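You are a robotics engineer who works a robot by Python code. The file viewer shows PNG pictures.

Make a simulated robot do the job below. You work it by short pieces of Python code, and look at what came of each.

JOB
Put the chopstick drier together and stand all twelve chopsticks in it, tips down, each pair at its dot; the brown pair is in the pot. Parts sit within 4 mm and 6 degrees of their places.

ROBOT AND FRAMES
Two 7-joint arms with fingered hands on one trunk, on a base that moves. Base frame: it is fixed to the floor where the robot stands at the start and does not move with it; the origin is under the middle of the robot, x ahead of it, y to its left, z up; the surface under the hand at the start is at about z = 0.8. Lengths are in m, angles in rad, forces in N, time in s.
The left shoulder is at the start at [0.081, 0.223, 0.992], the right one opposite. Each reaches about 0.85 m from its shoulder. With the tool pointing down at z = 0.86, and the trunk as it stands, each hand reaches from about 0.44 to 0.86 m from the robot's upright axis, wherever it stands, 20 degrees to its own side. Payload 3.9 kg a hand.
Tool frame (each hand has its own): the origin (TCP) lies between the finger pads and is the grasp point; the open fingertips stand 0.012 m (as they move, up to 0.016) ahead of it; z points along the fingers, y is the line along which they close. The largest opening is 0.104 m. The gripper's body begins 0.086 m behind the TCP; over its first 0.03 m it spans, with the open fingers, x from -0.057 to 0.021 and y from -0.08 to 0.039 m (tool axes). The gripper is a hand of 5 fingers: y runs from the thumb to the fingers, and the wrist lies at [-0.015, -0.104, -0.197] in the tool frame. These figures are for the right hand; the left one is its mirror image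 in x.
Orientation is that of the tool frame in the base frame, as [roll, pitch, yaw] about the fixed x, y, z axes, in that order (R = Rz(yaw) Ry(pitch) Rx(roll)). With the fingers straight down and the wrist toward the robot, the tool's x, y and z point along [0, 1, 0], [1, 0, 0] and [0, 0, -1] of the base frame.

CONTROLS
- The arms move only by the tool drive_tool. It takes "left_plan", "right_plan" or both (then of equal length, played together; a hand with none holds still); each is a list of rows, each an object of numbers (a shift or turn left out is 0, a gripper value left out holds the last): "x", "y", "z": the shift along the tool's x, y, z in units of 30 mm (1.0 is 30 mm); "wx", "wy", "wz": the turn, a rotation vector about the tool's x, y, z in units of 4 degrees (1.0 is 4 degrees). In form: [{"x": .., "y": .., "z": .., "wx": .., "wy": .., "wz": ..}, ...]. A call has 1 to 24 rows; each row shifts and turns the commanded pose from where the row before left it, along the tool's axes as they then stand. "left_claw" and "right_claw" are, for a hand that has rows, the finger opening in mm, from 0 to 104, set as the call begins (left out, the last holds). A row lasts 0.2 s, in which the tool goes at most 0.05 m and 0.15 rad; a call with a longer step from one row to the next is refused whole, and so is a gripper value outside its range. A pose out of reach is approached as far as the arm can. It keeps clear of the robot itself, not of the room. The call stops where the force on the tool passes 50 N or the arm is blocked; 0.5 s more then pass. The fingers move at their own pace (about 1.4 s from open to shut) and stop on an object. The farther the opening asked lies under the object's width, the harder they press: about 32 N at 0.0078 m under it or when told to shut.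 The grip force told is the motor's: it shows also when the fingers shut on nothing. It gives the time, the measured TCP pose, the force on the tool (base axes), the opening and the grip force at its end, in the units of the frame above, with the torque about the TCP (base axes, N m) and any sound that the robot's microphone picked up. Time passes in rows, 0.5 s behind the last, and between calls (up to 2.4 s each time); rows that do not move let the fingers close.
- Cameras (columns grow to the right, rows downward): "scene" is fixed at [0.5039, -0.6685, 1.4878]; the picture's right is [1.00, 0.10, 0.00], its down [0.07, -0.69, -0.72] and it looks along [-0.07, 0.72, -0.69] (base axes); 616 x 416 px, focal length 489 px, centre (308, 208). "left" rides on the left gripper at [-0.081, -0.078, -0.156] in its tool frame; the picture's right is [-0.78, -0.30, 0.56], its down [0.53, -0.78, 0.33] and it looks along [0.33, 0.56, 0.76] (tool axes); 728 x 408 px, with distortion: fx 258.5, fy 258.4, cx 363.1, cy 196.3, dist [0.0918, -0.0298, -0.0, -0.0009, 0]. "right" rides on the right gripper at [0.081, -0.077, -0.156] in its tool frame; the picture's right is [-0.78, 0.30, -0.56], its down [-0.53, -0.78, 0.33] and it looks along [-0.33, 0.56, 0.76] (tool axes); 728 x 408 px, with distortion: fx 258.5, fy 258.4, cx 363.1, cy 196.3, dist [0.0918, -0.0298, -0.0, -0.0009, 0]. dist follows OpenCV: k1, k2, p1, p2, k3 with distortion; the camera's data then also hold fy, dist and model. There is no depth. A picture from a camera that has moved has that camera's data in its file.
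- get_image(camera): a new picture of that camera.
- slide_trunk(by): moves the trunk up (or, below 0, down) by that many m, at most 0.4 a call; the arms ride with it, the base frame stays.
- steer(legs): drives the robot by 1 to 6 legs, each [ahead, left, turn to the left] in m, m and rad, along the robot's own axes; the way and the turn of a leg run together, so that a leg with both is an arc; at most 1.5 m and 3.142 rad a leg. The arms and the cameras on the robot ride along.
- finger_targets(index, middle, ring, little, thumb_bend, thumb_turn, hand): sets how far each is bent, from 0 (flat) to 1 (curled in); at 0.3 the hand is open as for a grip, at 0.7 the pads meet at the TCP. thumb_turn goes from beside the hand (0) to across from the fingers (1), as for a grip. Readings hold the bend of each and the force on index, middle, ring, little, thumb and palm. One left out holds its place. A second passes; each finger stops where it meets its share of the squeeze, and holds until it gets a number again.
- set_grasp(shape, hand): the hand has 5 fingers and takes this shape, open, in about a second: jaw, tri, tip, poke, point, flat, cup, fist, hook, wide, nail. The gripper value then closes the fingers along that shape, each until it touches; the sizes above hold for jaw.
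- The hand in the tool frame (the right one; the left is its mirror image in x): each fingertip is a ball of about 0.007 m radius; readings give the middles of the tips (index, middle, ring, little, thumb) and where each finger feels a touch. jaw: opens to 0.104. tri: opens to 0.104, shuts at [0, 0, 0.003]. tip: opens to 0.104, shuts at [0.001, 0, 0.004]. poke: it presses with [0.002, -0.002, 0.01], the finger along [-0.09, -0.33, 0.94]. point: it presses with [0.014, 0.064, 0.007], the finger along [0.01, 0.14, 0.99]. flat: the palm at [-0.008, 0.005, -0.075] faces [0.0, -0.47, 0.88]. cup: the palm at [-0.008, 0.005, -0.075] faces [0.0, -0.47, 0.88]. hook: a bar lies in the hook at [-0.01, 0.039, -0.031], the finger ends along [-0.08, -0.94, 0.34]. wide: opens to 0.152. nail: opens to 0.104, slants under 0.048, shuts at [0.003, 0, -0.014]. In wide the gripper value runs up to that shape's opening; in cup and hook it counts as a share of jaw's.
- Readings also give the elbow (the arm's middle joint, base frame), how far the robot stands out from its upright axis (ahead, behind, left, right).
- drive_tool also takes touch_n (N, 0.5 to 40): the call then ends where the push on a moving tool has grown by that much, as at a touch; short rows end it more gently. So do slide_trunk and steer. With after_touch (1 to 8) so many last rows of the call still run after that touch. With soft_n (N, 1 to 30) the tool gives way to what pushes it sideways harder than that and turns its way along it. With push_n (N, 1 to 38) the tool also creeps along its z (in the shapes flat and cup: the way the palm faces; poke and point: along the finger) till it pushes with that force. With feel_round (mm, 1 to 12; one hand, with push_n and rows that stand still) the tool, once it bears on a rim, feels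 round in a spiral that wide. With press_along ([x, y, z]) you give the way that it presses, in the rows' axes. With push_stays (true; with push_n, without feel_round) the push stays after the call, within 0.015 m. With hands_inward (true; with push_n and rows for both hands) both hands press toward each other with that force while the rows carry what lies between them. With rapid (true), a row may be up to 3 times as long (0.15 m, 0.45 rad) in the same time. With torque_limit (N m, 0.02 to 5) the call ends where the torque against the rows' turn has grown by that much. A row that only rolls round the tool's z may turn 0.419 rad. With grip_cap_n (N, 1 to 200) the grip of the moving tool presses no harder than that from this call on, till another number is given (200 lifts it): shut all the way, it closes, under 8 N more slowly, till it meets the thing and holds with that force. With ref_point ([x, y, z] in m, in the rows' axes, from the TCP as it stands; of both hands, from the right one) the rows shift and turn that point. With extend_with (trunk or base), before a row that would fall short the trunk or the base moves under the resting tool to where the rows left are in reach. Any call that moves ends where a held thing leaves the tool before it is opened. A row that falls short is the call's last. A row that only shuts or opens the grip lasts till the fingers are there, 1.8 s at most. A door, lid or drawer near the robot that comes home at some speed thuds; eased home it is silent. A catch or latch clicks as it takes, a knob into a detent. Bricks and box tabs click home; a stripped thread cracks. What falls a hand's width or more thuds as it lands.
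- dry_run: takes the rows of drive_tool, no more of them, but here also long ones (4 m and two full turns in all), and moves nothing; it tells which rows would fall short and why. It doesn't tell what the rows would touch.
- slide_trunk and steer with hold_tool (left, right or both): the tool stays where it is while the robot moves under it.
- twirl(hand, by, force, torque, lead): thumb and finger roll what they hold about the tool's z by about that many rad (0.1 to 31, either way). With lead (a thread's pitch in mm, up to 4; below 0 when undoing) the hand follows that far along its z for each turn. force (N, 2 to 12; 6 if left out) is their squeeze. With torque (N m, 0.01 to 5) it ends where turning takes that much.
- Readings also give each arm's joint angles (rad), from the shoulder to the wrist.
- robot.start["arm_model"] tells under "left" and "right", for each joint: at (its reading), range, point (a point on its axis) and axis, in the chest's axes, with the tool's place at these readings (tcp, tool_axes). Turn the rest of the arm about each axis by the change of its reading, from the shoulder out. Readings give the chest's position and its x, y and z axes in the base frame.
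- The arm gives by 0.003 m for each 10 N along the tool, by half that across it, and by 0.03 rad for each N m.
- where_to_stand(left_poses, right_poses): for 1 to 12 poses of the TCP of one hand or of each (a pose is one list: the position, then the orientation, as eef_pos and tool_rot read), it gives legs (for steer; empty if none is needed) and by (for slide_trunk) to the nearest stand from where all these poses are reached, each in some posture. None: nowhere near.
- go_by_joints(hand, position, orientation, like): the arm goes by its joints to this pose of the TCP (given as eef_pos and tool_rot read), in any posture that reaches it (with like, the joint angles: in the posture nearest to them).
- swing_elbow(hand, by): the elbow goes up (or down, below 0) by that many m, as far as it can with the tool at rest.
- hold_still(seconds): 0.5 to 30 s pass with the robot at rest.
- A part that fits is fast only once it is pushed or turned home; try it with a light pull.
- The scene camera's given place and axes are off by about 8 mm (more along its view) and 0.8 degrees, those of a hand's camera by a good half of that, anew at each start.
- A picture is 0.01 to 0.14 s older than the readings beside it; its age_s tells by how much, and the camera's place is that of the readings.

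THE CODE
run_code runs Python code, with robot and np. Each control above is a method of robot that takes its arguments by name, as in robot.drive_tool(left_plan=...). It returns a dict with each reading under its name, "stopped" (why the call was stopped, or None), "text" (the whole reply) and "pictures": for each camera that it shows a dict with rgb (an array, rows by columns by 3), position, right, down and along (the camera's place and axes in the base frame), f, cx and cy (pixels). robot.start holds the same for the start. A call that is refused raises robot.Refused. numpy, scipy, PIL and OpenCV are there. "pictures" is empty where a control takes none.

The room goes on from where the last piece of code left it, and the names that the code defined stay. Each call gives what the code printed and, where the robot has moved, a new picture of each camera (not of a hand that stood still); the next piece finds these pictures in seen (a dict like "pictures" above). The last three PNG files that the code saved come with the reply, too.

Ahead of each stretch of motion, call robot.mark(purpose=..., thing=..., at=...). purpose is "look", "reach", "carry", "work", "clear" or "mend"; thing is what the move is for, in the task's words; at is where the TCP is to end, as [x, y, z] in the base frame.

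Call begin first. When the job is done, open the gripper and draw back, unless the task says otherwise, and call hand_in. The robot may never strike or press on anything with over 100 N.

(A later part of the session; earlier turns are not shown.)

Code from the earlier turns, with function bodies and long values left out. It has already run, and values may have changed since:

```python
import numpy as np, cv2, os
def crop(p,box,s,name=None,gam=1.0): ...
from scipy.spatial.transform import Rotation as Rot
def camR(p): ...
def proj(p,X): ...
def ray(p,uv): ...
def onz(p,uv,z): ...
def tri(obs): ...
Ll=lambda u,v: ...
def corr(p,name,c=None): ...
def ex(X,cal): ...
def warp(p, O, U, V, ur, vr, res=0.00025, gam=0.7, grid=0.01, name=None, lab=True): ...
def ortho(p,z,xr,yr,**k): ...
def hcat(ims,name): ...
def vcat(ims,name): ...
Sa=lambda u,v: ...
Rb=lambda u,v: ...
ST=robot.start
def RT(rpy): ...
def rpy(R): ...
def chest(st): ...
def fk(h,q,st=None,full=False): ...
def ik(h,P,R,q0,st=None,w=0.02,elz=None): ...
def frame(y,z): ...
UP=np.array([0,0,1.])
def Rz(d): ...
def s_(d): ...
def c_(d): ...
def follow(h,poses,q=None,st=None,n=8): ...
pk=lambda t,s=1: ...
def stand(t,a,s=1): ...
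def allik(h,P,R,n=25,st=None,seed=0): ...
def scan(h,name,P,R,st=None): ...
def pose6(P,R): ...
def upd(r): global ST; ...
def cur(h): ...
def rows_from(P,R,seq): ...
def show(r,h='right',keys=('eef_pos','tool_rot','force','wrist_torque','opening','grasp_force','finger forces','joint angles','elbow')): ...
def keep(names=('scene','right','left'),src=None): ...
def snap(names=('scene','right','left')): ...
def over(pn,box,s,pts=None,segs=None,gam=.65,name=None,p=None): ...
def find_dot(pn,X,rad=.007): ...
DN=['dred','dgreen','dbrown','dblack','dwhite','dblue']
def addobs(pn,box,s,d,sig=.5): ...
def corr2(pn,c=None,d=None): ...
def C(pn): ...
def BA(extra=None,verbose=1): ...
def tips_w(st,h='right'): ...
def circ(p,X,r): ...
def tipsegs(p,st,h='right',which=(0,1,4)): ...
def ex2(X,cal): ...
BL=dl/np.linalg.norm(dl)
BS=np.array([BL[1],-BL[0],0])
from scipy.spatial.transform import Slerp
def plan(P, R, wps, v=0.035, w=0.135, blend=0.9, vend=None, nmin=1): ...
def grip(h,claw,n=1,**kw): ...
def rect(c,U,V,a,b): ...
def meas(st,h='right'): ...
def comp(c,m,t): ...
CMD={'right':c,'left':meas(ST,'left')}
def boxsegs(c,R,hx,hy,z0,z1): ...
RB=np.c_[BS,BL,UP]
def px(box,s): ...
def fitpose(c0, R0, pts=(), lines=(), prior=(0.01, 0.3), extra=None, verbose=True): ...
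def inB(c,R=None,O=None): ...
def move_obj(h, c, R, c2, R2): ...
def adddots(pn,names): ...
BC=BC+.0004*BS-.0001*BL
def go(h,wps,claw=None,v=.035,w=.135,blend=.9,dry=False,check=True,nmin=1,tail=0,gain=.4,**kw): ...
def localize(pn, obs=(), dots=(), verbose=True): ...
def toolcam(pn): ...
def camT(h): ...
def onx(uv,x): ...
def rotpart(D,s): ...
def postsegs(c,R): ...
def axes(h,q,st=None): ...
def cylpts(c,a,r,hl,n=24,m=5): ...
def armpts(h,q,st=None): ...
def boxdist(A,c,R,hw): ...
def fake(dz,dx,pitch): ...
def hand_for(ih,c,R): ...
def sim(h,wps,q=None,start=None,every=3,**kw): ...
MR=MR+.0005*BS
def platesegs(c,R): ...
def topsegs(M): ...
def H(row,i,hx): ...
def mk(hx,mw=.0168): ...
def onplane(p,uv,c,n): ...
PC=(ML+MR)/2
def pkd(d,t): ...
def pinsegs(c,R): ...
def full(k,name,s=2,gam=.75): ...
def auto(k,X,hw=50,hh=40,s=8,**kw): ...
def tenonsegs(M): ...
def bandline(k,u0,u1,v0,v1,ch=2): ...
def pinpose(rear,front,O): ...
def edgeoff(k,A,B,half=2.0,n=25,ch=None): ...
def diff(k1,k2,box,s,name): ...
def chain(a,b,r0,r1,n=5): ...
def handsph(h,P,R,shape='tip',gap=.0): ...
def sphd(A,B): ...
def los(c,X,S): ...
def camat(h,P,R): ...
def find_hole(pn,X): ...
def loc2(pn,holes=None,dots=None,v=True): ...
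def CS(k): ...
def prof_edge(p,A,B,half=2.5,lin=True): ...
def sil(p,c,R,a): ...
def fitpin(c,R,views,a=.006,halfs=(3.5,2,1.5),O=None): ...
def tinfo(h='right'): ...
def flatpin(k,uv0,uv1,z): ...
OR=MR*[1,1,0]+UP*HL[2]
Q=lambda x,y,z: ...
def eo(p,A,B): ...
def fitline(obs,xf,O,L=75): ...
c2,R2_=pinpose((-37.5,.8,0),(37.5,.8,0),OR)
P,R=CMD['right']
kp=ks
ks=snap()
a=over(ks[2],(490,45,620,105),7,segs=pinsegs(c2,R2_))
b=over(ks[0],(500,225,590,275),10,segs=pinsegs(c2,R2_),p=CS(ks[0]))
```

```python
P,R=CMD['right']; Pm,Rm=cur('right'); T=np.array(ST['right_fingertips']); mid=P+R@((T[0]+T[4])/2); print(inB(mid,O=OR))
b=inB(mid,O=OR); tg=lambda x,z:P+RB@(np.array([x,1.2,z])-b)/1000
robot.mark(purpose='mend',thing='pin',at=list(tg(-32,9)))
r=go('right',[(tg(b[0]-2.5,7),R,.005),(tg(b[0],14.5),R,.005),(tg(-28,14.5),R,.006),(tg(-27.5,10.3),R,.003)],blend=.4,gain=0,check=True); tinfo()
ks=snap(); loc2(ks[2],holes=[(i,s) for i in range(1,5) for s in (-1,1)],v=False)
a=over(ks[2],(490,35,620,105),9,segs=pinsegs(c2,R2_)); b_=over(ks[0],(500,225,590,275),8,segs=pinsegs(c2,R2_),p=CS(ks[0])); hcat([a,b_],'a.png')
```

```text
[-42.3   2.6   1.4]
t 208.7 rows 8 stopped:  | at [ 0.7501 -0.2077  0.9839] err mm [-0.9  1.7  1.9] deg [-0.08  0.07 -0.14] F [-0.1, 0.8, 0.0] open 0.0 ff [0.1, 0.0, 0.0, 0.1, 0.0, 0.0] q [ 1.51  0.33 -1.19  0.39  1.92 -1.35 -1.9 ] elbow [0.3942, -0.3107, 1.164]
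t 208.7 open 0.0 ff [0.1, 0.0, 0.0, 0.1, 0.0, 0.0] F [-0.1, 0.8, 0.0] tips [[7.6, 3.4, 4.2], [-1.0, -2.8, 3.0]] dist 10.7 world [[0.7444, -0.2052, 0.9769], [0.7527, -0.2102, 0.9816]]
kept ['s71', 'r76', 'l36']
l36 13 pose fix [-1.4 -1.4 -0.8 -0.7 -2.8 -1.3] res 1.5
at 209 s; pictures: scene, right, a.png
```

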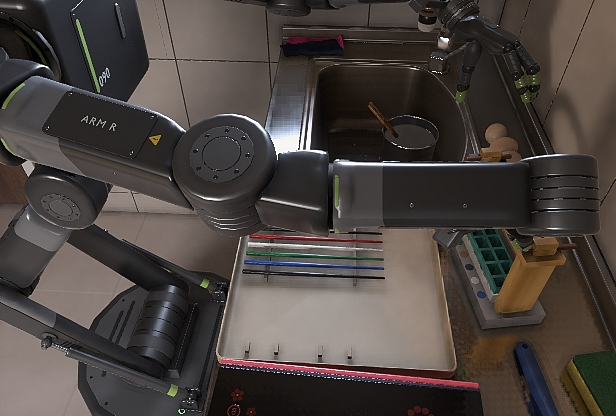

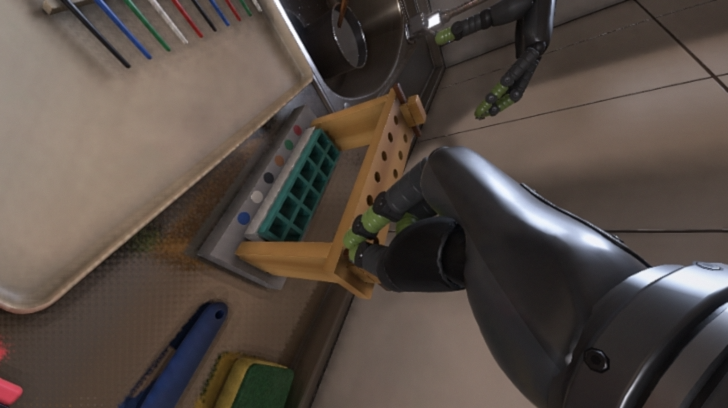

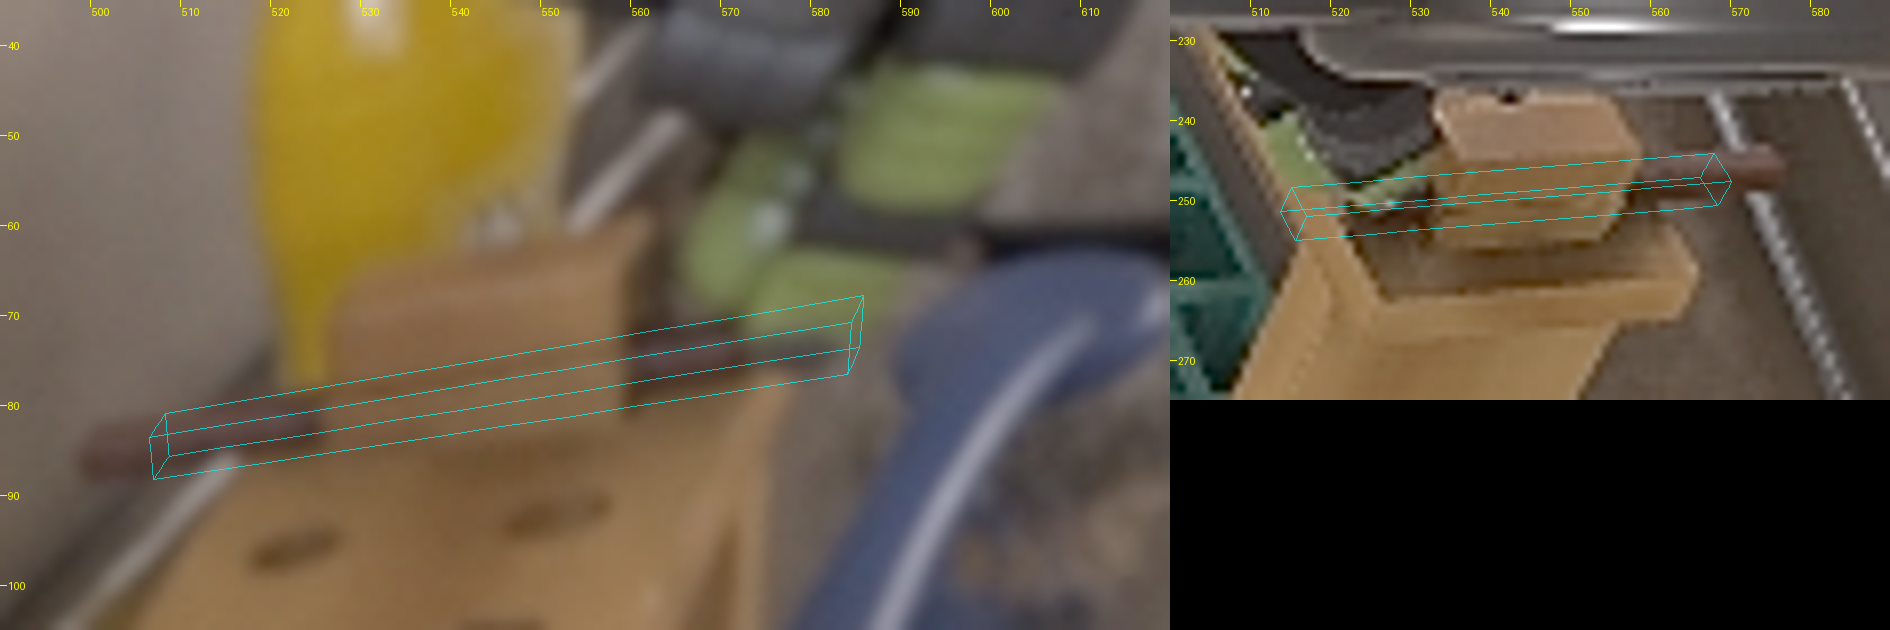

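```python
P,R=CMD['right']
dd=Rz(-5)@BS; Rt=Rot.from_rotvec(dd*np.radians(3)).as_matrix()@pkd(dd,32); TH=np.array([0,-.048,.003])
tgT=lambda x,y,z:OR+RB@np.array([x,y,z])/1000-Rt@TH
w=[(P+UP*.005-BS*.004,R,.003),(tgT(-32,1,19),Rt,.009),(tgT(-26,1,14.5),Rt,.004)]
robot.mark(purpose='mend',thing='pin',at=list(tgT(-35,1,10)))
r=go('right',w,claw=80,blend=.5,w=.04); tinfo(); print(inB(tips_w(ST)[4],O=OR))
ks=snap(); loc2(ks[1],holes=[],dots=DN[3:],v=False)
c3=c2+BS*.0095; sg=boxsegs(c3,RB,.0375,.003,-.003,.003)
a=auto(ks[1],c3-BS*.03,hw=45,hh=40,s=10,segs=sg+tipsegs(C(ks[1]),ST,which=(4,)))[0]; b_=over(ks[0],(500,220,585,275),12,segs=sg,p=CS(ks[0])); hcat([a,b_],'a.png')
```

```text
t 212.3 rows 11 stopped:  | at [ 0.7457 -0.1609  0.9907] err mm [-0.8  1.7  2.6] deg [-0.06  0.03 -0.15] F [-0.5, 0.6, 0.2] open 0.0773 ff [0.0, 0.0, 0.1, 0.0, 0.1, 0.1] q [ 1.42  0.49 -1.19  0.86  1.9  -1.08 -1.67] elbow [0.3703, -0.3623, 1.1342]
t 212.3 open 0.0773 ff [0.0, 0.0, 0.1, 0.0, 0.1, 0.1] F [-0.5, 0.6, 0.2] tips [[0.2, 47.4, 4.6], [-0.3, -48.0, 3.0]] dist 95.4 world [[0.7428, -0.1134, 0.9891], [0.7527, -0.2082, 0.9858]]
[-26.4   2.8  17.3]
kept ['s72', 'r77', 'l37']
r77 3 pose fix [ 0.7  0.6 -0.2 -1.6  1.4 -0.2] res 3.9
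r77 (273, 277, 363, 357) 10
at 212 s; pictures: scene, right, a.png
```

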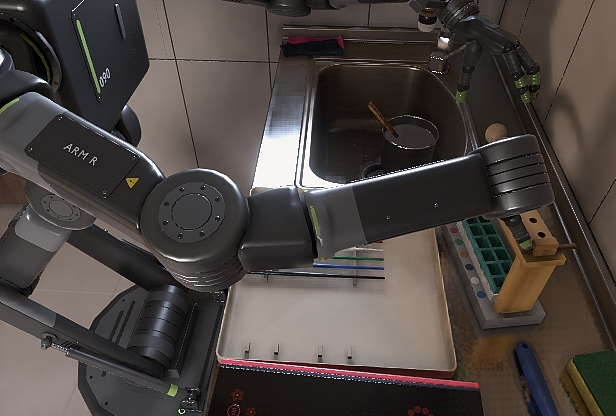

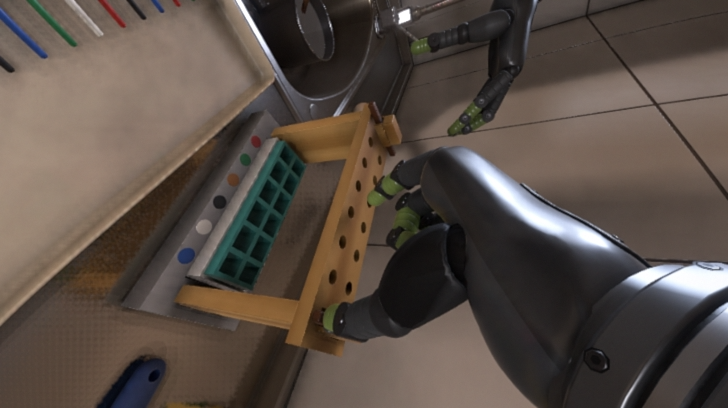

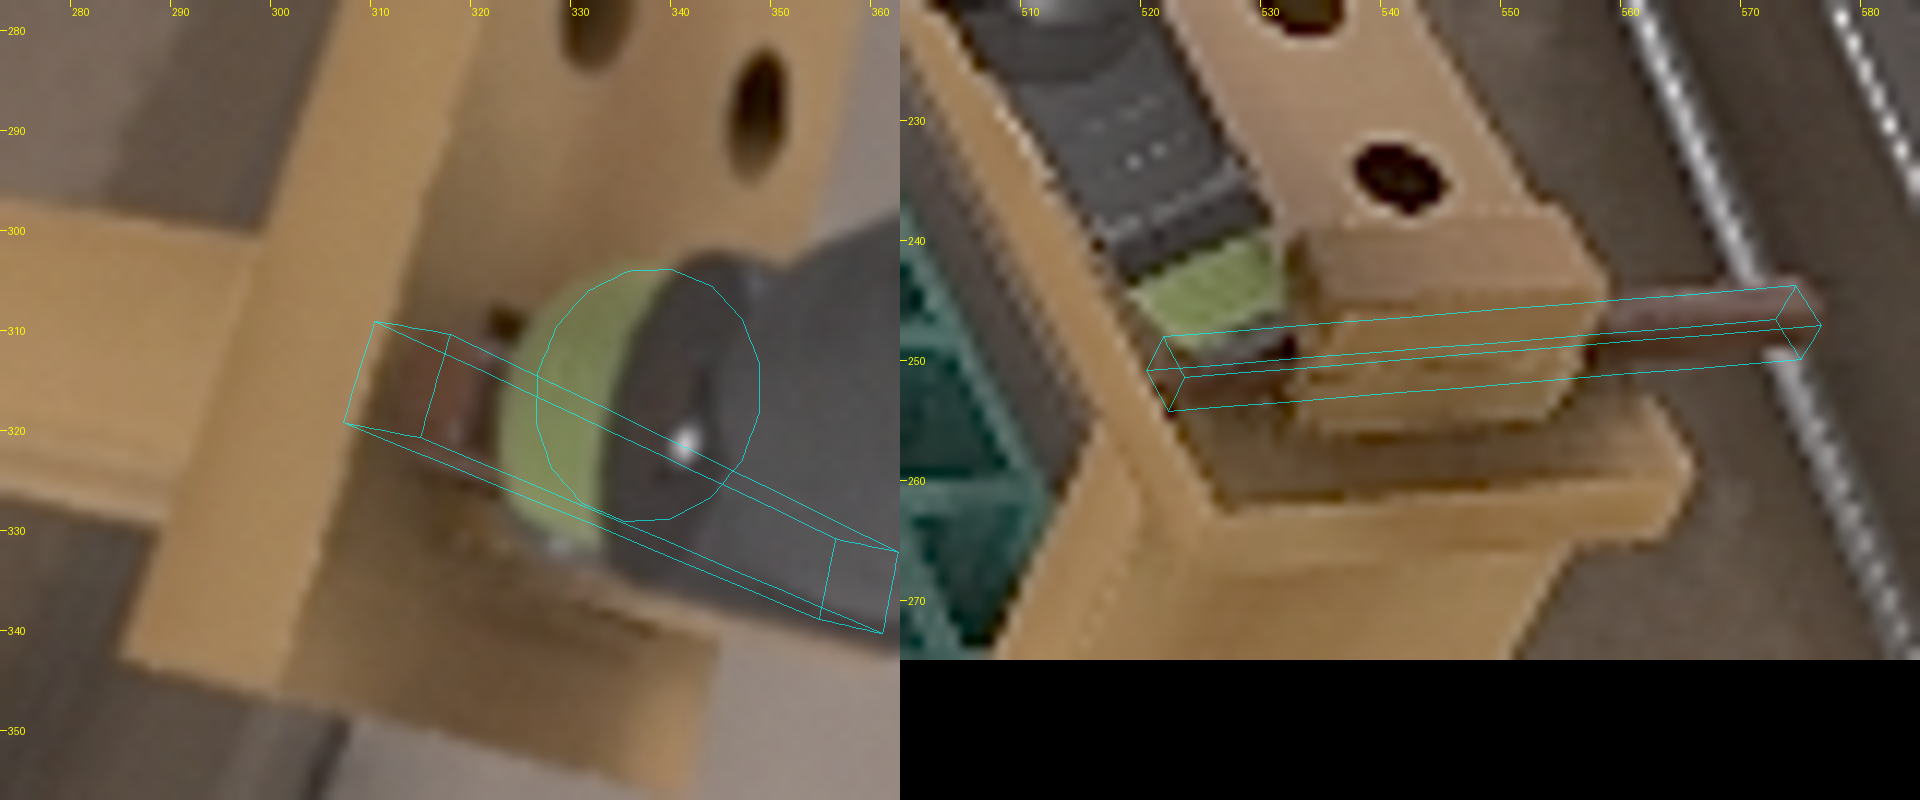

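```python
loc2('r77',holes=[(i,s) for i in (3,4,5) for s in (-1,1)],dots=DN)
def visTCP(k,h='right'):
    pr=C(k); ct=camT(h); Rv=np.c_[pr['right'],pr['down'],pr['along']]@np.c_[ct['right'],ct['down'],ct['along']].T; return pr['position']-Rv@ct['position'],Rv
Pv,Rv=visTCP('r77'); bl=Pv+Rv@np.array([0,-.0485,.003]); print(inB(bl,O=OR))
X,res=tri([(C('r77'),np.array([335,317.])),(CS('s72'),np.array([526.3,244.2]))]); print(inB(X,O=OR),res)
print('pin end',inB(onz(C('r77'),np.array([316.5,317.]),OR[2]+.003),O=OR))
a=auto('r77',c3-BS*.03,hw=45,hh=40,s=10,segs=sg+tenonsegs(MR)+circ(C('r77'),bl,.007))[0]; b_=over('s72',(500,220,585,275),12,segs=circ(CS('s72'),bl,.007),p=CS('s72')); hcat([a,b_],'a.png')
```

```text
(3, -1) [ 0.2 -0.1] 86; (3, 1) [0.6 0.2] 85; (4, -1) [0. 0.] 81; (4, 1) [0.2 0.1] 79; (5, -1) [-0.1 -0. ] 81; (5, 1) [0.  0.3] 76; r77 12 pose fix [ 4.4 -0.  -0.4 -1.   1.6 -2. ] res 4.4
[-28.5   1.7  14.7]
[-25.9   2.1  13.5] [-0.15    0.055   0.0987 -0.3452]
pin end [-29.9  -0.2   3. ]
r77 (275, 277, 365, 357) 10
at 212 s; pictures: a.png
```

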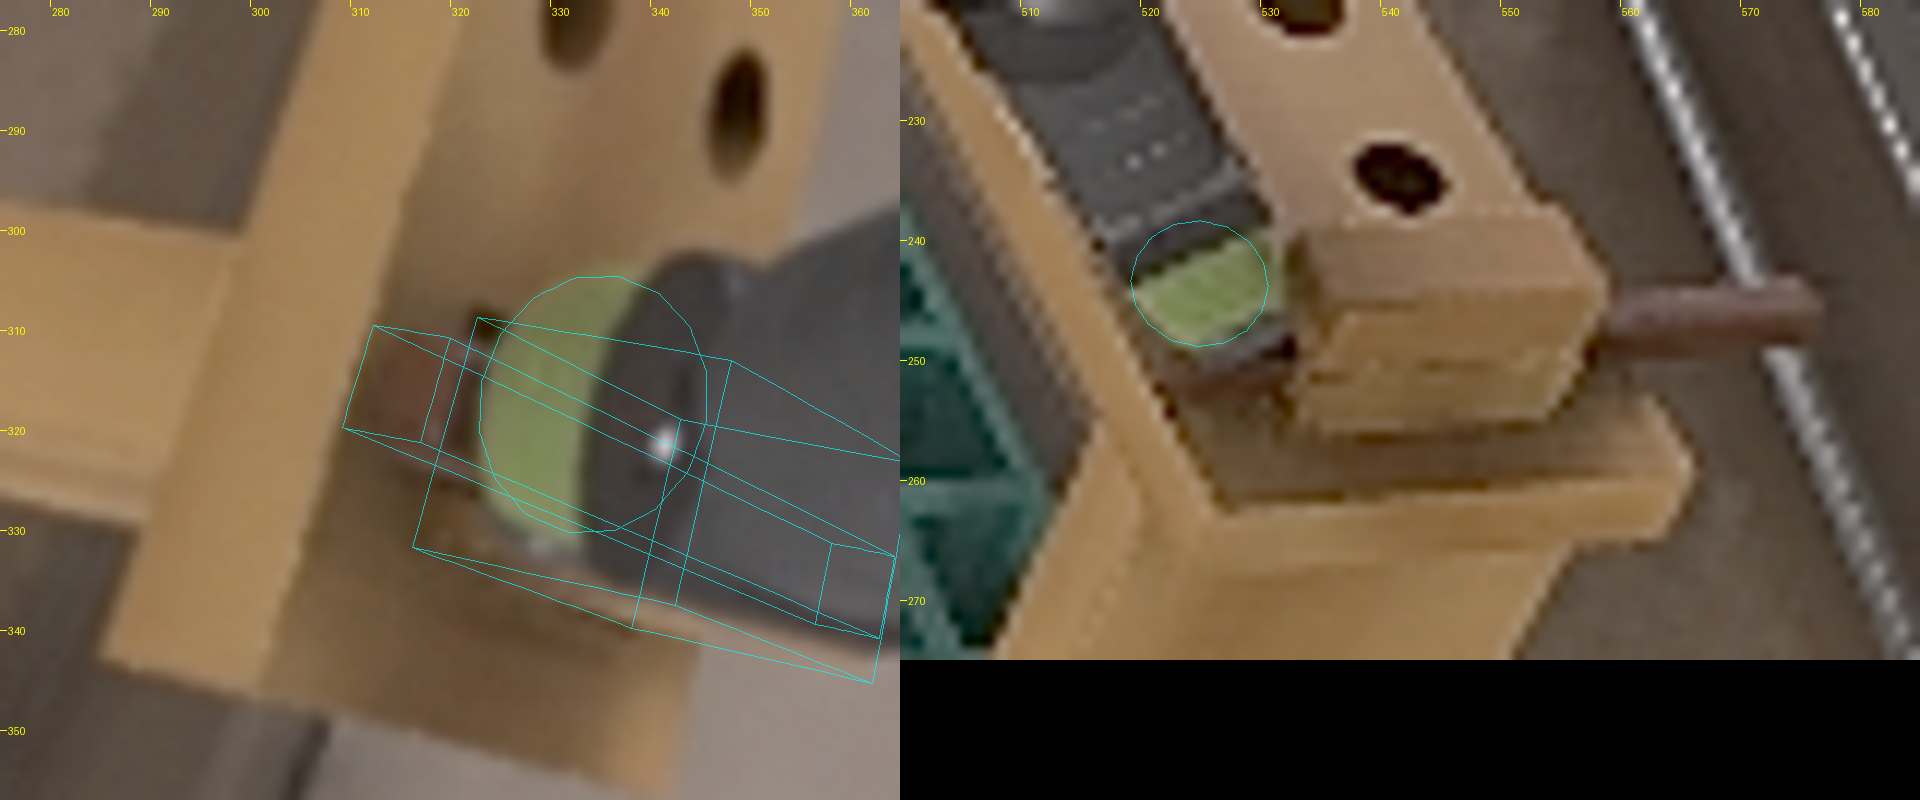

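```python
P,R=CMD['right']
r=go('right',[(P+BS*.002-BL*.001-UP*.0042,R,.002)],blend=.4,gain=0,check=False)
for i in range(4):
    if ST['right_finger forces'][4]>.25: break
    P,R=CMD['right']; r=go('right',[(P-UP*.0007,R,.002)],blend=.1,gain=0,check=False)
tinfo()
kp=ks; ks=snap(); loc2(ks[1],holes=[(i,s) for i in (3,4,5) for s in (-1,1)],dots=DN,v=False)
Pv,Rv=visTCP(ks[1]); bl=Pv+Rv@np.array([0,-.0485,.003]); print(inB(bl,O=OR))
a=auto(ks[1],c3-BS*.03,hw=45,hh=40,s=10)[0]; b_=over(ks[0],(500,220,585,275),12,segs=sg,p=CS(ks[0])); hcat([a,b_],'a.png')
```

```text
t 213.1 rows 4 stopped:  | at [ 0.7475 -0.1624  0.9846] err mm [-0.9  0.1 -0.3] deg [-0.03  0.02 -0.09] F [-0.6, 0.3, 0.3] open 0.0773 ff [0.1, 0.0, 0.0, 0.0, 0.1, 0.0] q [ 1.41  0.48 -1.19  0.84  1.91 -1.08 -1.69] elbow [0.3729, -0.3569, 1.1353]
t 213.6 rows 1 stopped:  | at [ 0.7477 -0.1622  0.9844] err mm [-0.7  0.3  0.2] deg [-0.19  0.12 -0.01] F [-0.6, -0.3, 0.9] open 0.0773 ff [0.0, 0.0, 0.1, 0.0, 1.2, 0.0] q [ 1.41  0.48 -1.19  0.84  1.9  -1.08 -1.69] elbow [0.3731, -0.3577, 1.1328]
t 213.6 open 0.0773 ff [0.0, 0.0, 0.1, 0.0, 1.2, 0.0] F [-0.6, -0.3, 0.9] tips [[0.2, 47.4, 4.6], [-0.3, -48.0, 3.0]] dist 95.4 world [[0.7447, -0.1147, 0.9827], [0.7548, -0.2095, 0.9797]]
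  touch 4 [0.0036, -0.048, 0.0088] from ball (world mm) [-0.3  0.3 -7. ]
kept ['s73', 'r78', 'l38']
r78 12 pose fix [ 1.2 -0.4 -0.2 -1.2  2.2 -0. ] res 3.9
[-26.7   0.8  10. ]
r78 (280, 276, 370, 356) 10
at 214 s; pictures: scene, right, a.png
```

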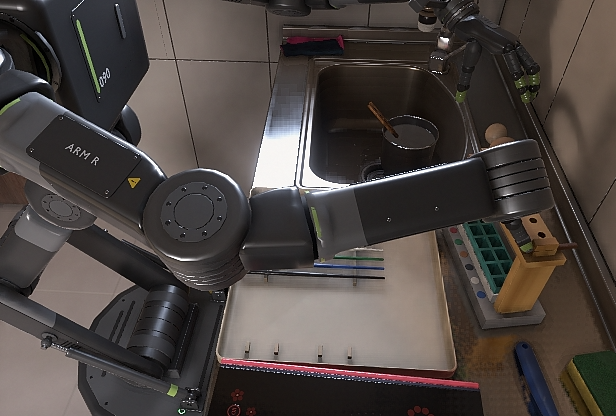

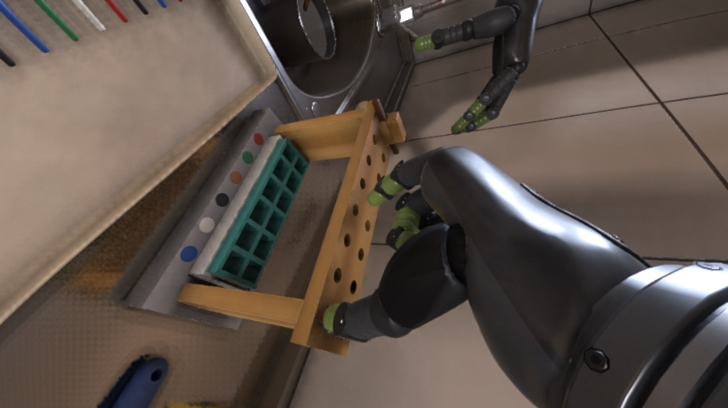

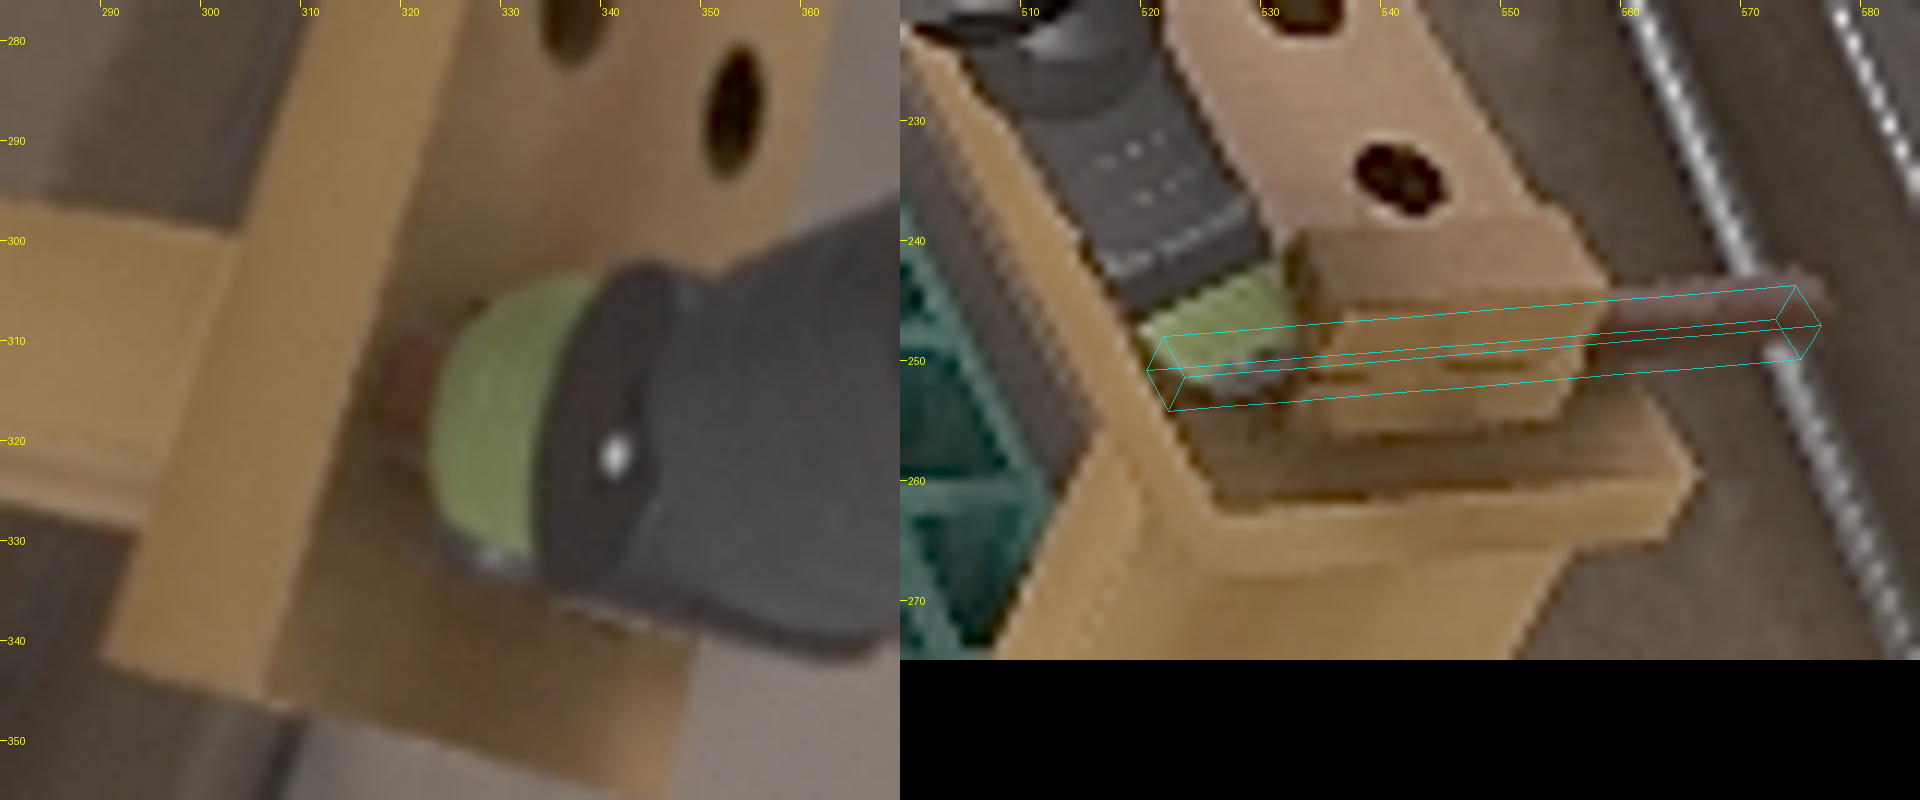

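```python
P,R=CMD['right']
r=go('right',[(P-BS*.0095+UP*.0001,R,.0016)],blend=.5,gain=0,check=False); tinfo()
kp=ks; ks=snap()
sg=boxsegs(c2,RB,.0375,.003,-.003,.003)+tenonsegs(MR)
b_=over(ks[0],(495,220,585,275),16,segs=sg,p=CS(ks[0]),name='a.png'); diff(kp[0],ks[0],(440,130,600,335),5,'b.png')
```

```text
t 215.3 rows 7 stopped:  | at [ 0.7395 -0.1656  0.9833] err mm [ 0.5 -1.3 -1. ] deg [-0.19  0.12 -0.01] F [-0.2, -0.7, 1.1] open 0.0773 ff [0.0, 0.0, 0.0, 0.1, 0.1, 0.1] q [ 1.4   0.52 -1.19  0.92  1.89 -1.06 -1.66] elbow [0.3669, -0.3689, 1.1288]
t 215.3 open 0.0773 ff [0.0, 0.0, 0.0, 0.1, 0.1, 0.1] F [-0.2, -0.7, 1.1] tips [[0.2, 47.4, 4.6], [-0.3, -48.0, 3.0]] dist 95.4 world [[0.7365, -0.1181, 0.9816], [0.7466, -0.2129, 0.9786]]
kept ['s74', 'r79', 'l39']
at 215 s; pictures: scene, right, a.png, b.png
```

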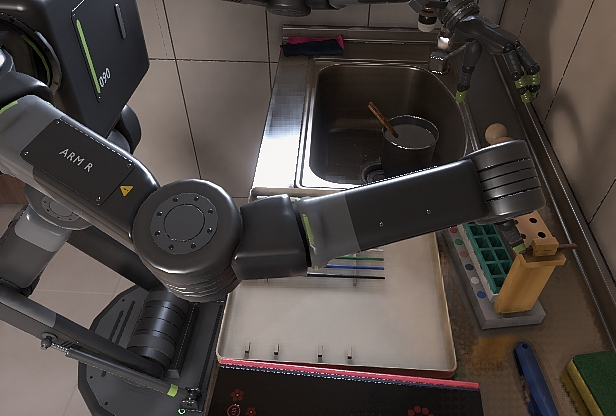

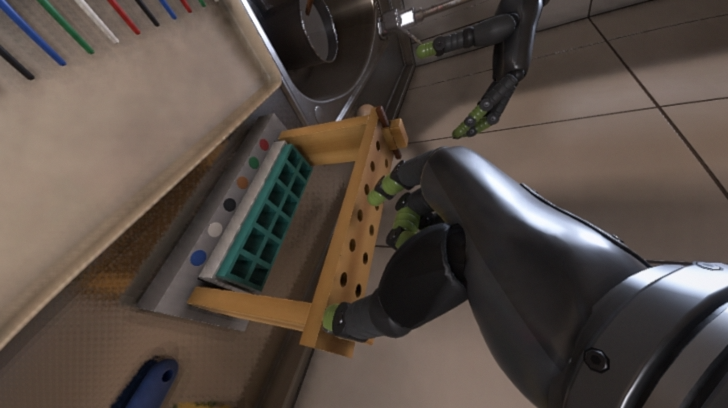

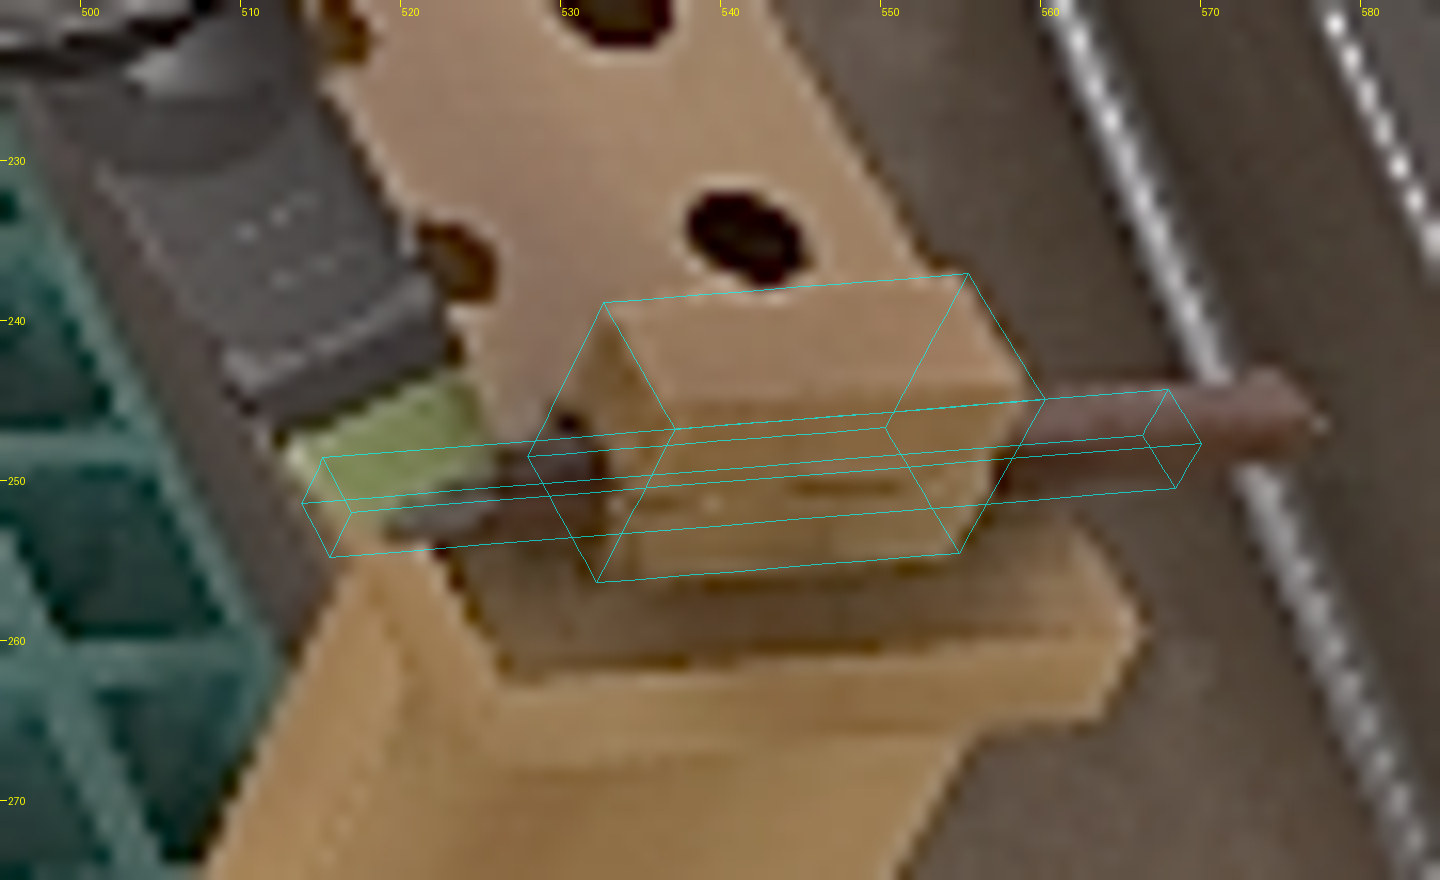

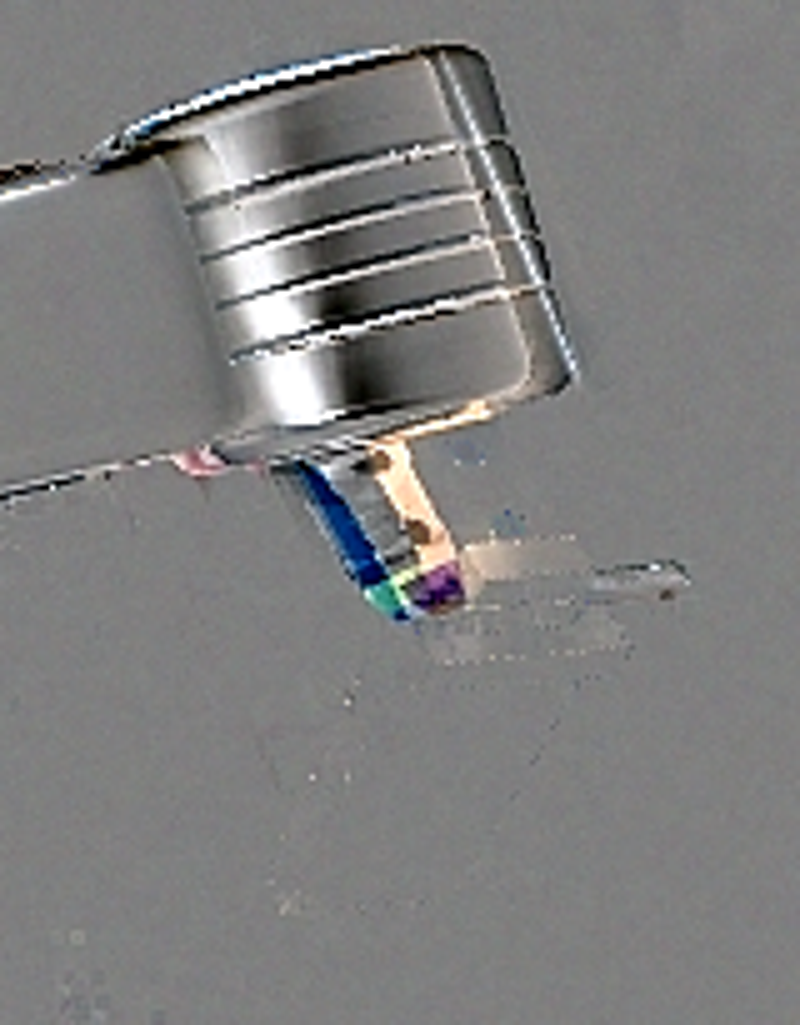

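```python
P,R=CMD['right']
Rk=pkd(Rz(-50)@np.array([1.,0,0]),22); IX=np.array([.0002,.0474,.0042])
tgI=lambda x,y,z:OR+RB@np.array([x,y,z])/1000-Rk@IX
Rm=Slerp([0,1],Rot.from_matrix([R,Rk]))(.15).as_matrix()
w=[(P+UP*.026-BS*.002,Rm,.014),(tgI(60,1,33),Rk,.02),(tgI(60,1,3),Rk,.009)]
seq=plan(P,R,w,w=.12,blend=.6)
ten=(MR*[1,1,0]+UP*(BC[2]+.146),RB,np.array([.016,.007,.01])); plt=(PC*[1,1,0]+UP*(BC[2]+.13),RB,np.array([.028,.116,.006])); pn_=(c3,RB,np.array([.0375,.003,.003]))
def sbox(S,c,R,hw):
    d=np.abs((S[:,:3]-c)@R)-hw; return (np.linalg.norm(np.maximum(d,0),axis=1)+np.minimum(d.max(1),0)-S[:,3]).min()
print(np.array([[sbox(handsph('right',a,b,'tip',.08),*o)*1000 for o in (ten,plt,pn_)] for a,b in seq+[(tgI(45,1,3),Rk)]]).round().T)
sim('right',w,every=4,w=.12)
r=go('right',w,w=.12,blend=.6); tinfo(); print(inB(tips_w(ST)[0],O=OR))
kp=ks; ks=snap()
full(ks[1],'a.png')
sg=boxsegs(c2,RB,.0375,.003,-.003,.003)
b_=over(ks[0],(500,220,600,275),10,segs=sg,p=CS(ks[0])); a=over(ks[2],(470,45,600,105),7,segs=sg); hcat([a,b_],'b.png')
```

```text
[[12. 19. 24. 23. 23. 24. 26. 28. 31. 33. 31. 29. 26. 22. 19.]
 [13. 27. 33. 33. 32. 31. 32. 33. 36. 37. 31. 26. 22. 21. 11.]
 [ 8. 21. 28. 28. 29. 31. 34. 33. 25. 23. 17. 10.  6.  5. -8.]]
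0 [ 1.4   0.53 -1.19  0.93  1.88 -1.05 -1.62] el [ 0.37 -0.37  1.13] wr [ 0.66 -0.29  1.16] err 0.000
4 [ 1.49  0.55 -1.32  1.01  1.67 -0.9  -1.06] el [ 0.37 -0.38  1.16] wr [ 0.65 -0.27  1.19] err 0.000
8 [ 1.57  0.43 -1.45  0.82  1.42 -0.88 -0.53] el [ 0.39 -0.34  1.18] wr [ 0.67 -0.25  1.19] err 0.000
12 [ 1.54  0.39 -1.48  0.74  1.38 -0.85 -0.44] el [ 0.39 -0.33  1.17] wr [ 0.68 -0.24  1.17] err 0.000
13 [ 1.54  0.39 -1.48  0.74  1.38 -0.84 -0.44] el [ 0.39 -0.33  1.17] wr [ 0.68 -0.24  1.16] err 0.000
rows 14 max step 0.15 {'tray': np.float64(0.25), 'stove': np.float64(0.205)}
t 218.4 rows 14 stopped:  | at [ 0.8018 -0.2211  0.9753] err mm [ 1.3  1.2 -0.2] deg [-0.05  0.14 -0.11] F [-0.7, 0.4, -1.2] open 0.0773 ff [0.0, 0.0, 0.0, 0.0, 0.0, 0.0] q [ 1.56  0.39 -1.51  0.74  1.41 -0.83 -0.44] elbow [0.3899, -0.3294, 1.1705]
t 218.4 open 0.0773 ff [0.0, 0.0, 0.0, 0.0, 0.0, 0.0] F [-0.7, 0.4, -1.2] tips [[0.2, 47.4, 4.6], [-0.3, -48.0, 3.0]] dist 95.4 world [[0.8391, -0.1919, 0.9708], [0.7659, -0.253, 0.9727]]
[61.6  1.7  2.3]
kept ['s75', 'r80', 'l40']
at 218 s; pictures: scene, right, a.png, b.png
```

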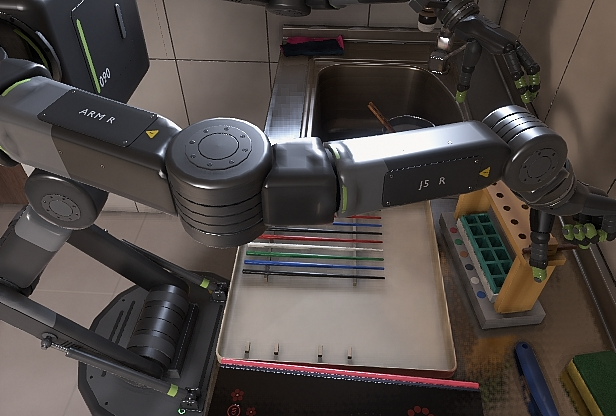

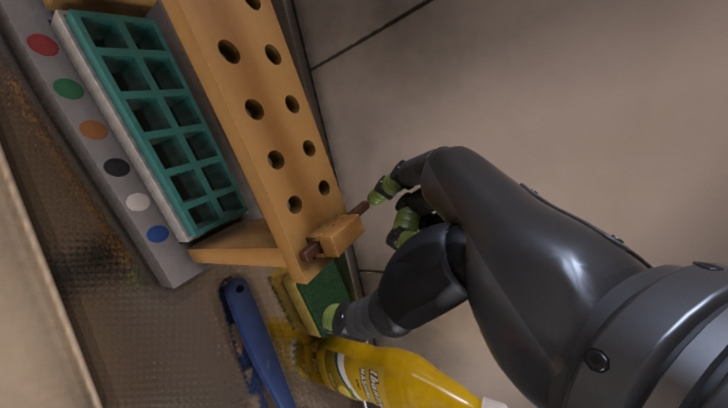

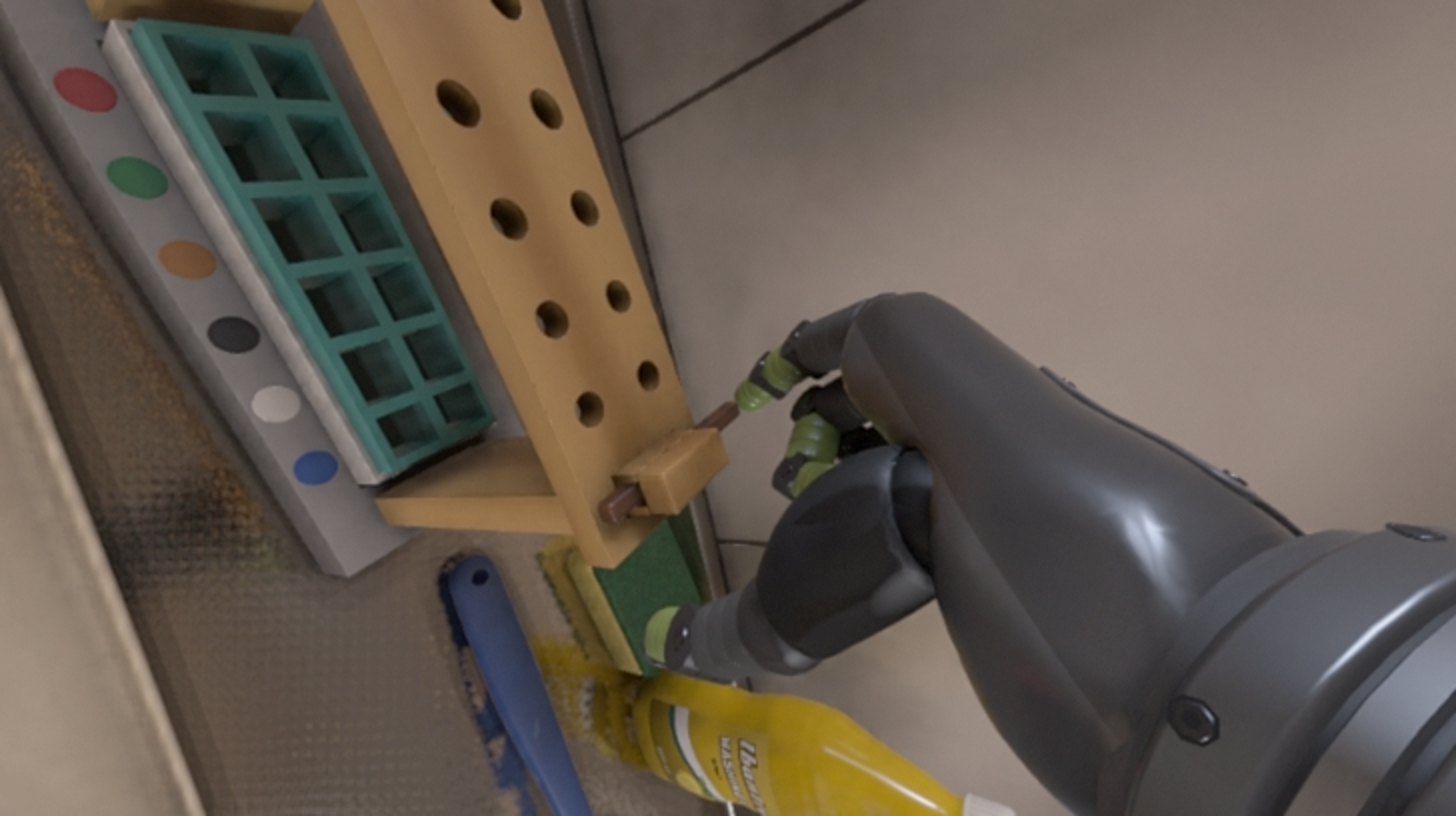

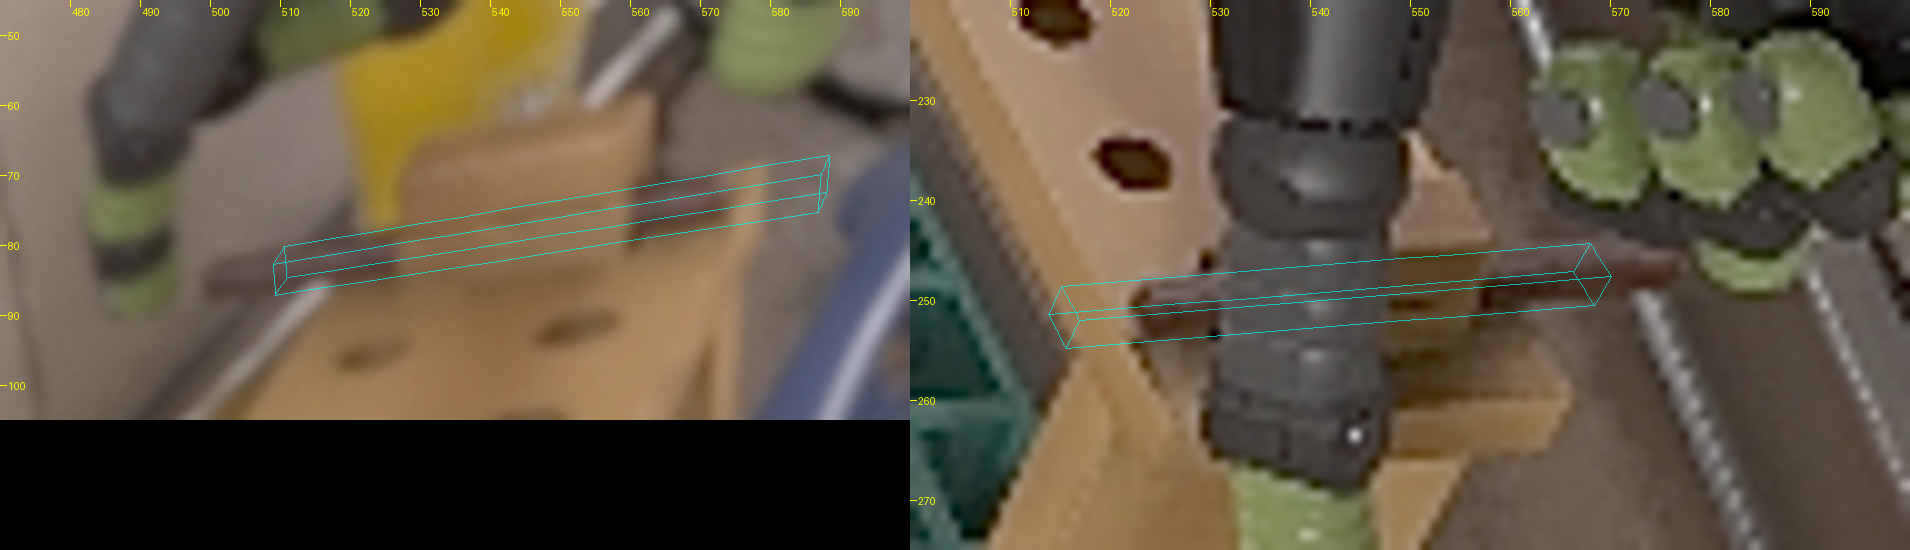

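```python
P,R=CMD['right']
r=go('right',[(P-BS*.0115,R,.002)],blend=.6,gain=0,check=False)
def pinlook():
    ks=snap(); loc2(ks[2],holes=[(i,s) for i in range(1,5) for s in (-1,1)],v=False); loc2(ks[1],holes=[(i,s) for i in range(2,6) for s in (-1,1)],v=False)
    sg=boxsegs(c2,RB,.0375,.003,-.003,.003)
    a=over(ks[2],(480,55,600,100),12,segs=sg,name='a.png'); b_=over(ks[0],(505,230,595,270),16,segs=sg,p=CS(ks[0]),name='b.png'); auto(ks[1],c2,hw=55,hh=45,s=10,segs=sg,name='c.png'); return ks
ks=pinlook()
```

```text
t 220.2 rows 7 stopped:  | at [ 0.7896 -0.2247  0.9749] err mm [-0.2 -0.6 -0.5] deg [ 0.04  0.   -0.02] F [-0.9, 0.4, -0.1] open 0.0773 ff [0.0, 0.0, 0.0, 0.0, 0.1, 0.0] q [ 1.56  0.45 -1.53  0.86  1.37 -0.84 -0.36] elbow [0.3797, -0.3477, 1.168]
kept ['s76', 'r81', 'l41']
l41 13 pose fix [-2.7 -0.9 -0.5 -0.6 -2.5 -1.6] res 1.2
r81 14 pose fix [ 0.6 -3.4 -1.7 -1.   0.5 -0.7] res 7.1
r81 (286, 180, 396, 270) 10
at 220 s; pictures: scene, right, a.png, b.png, c.png
```

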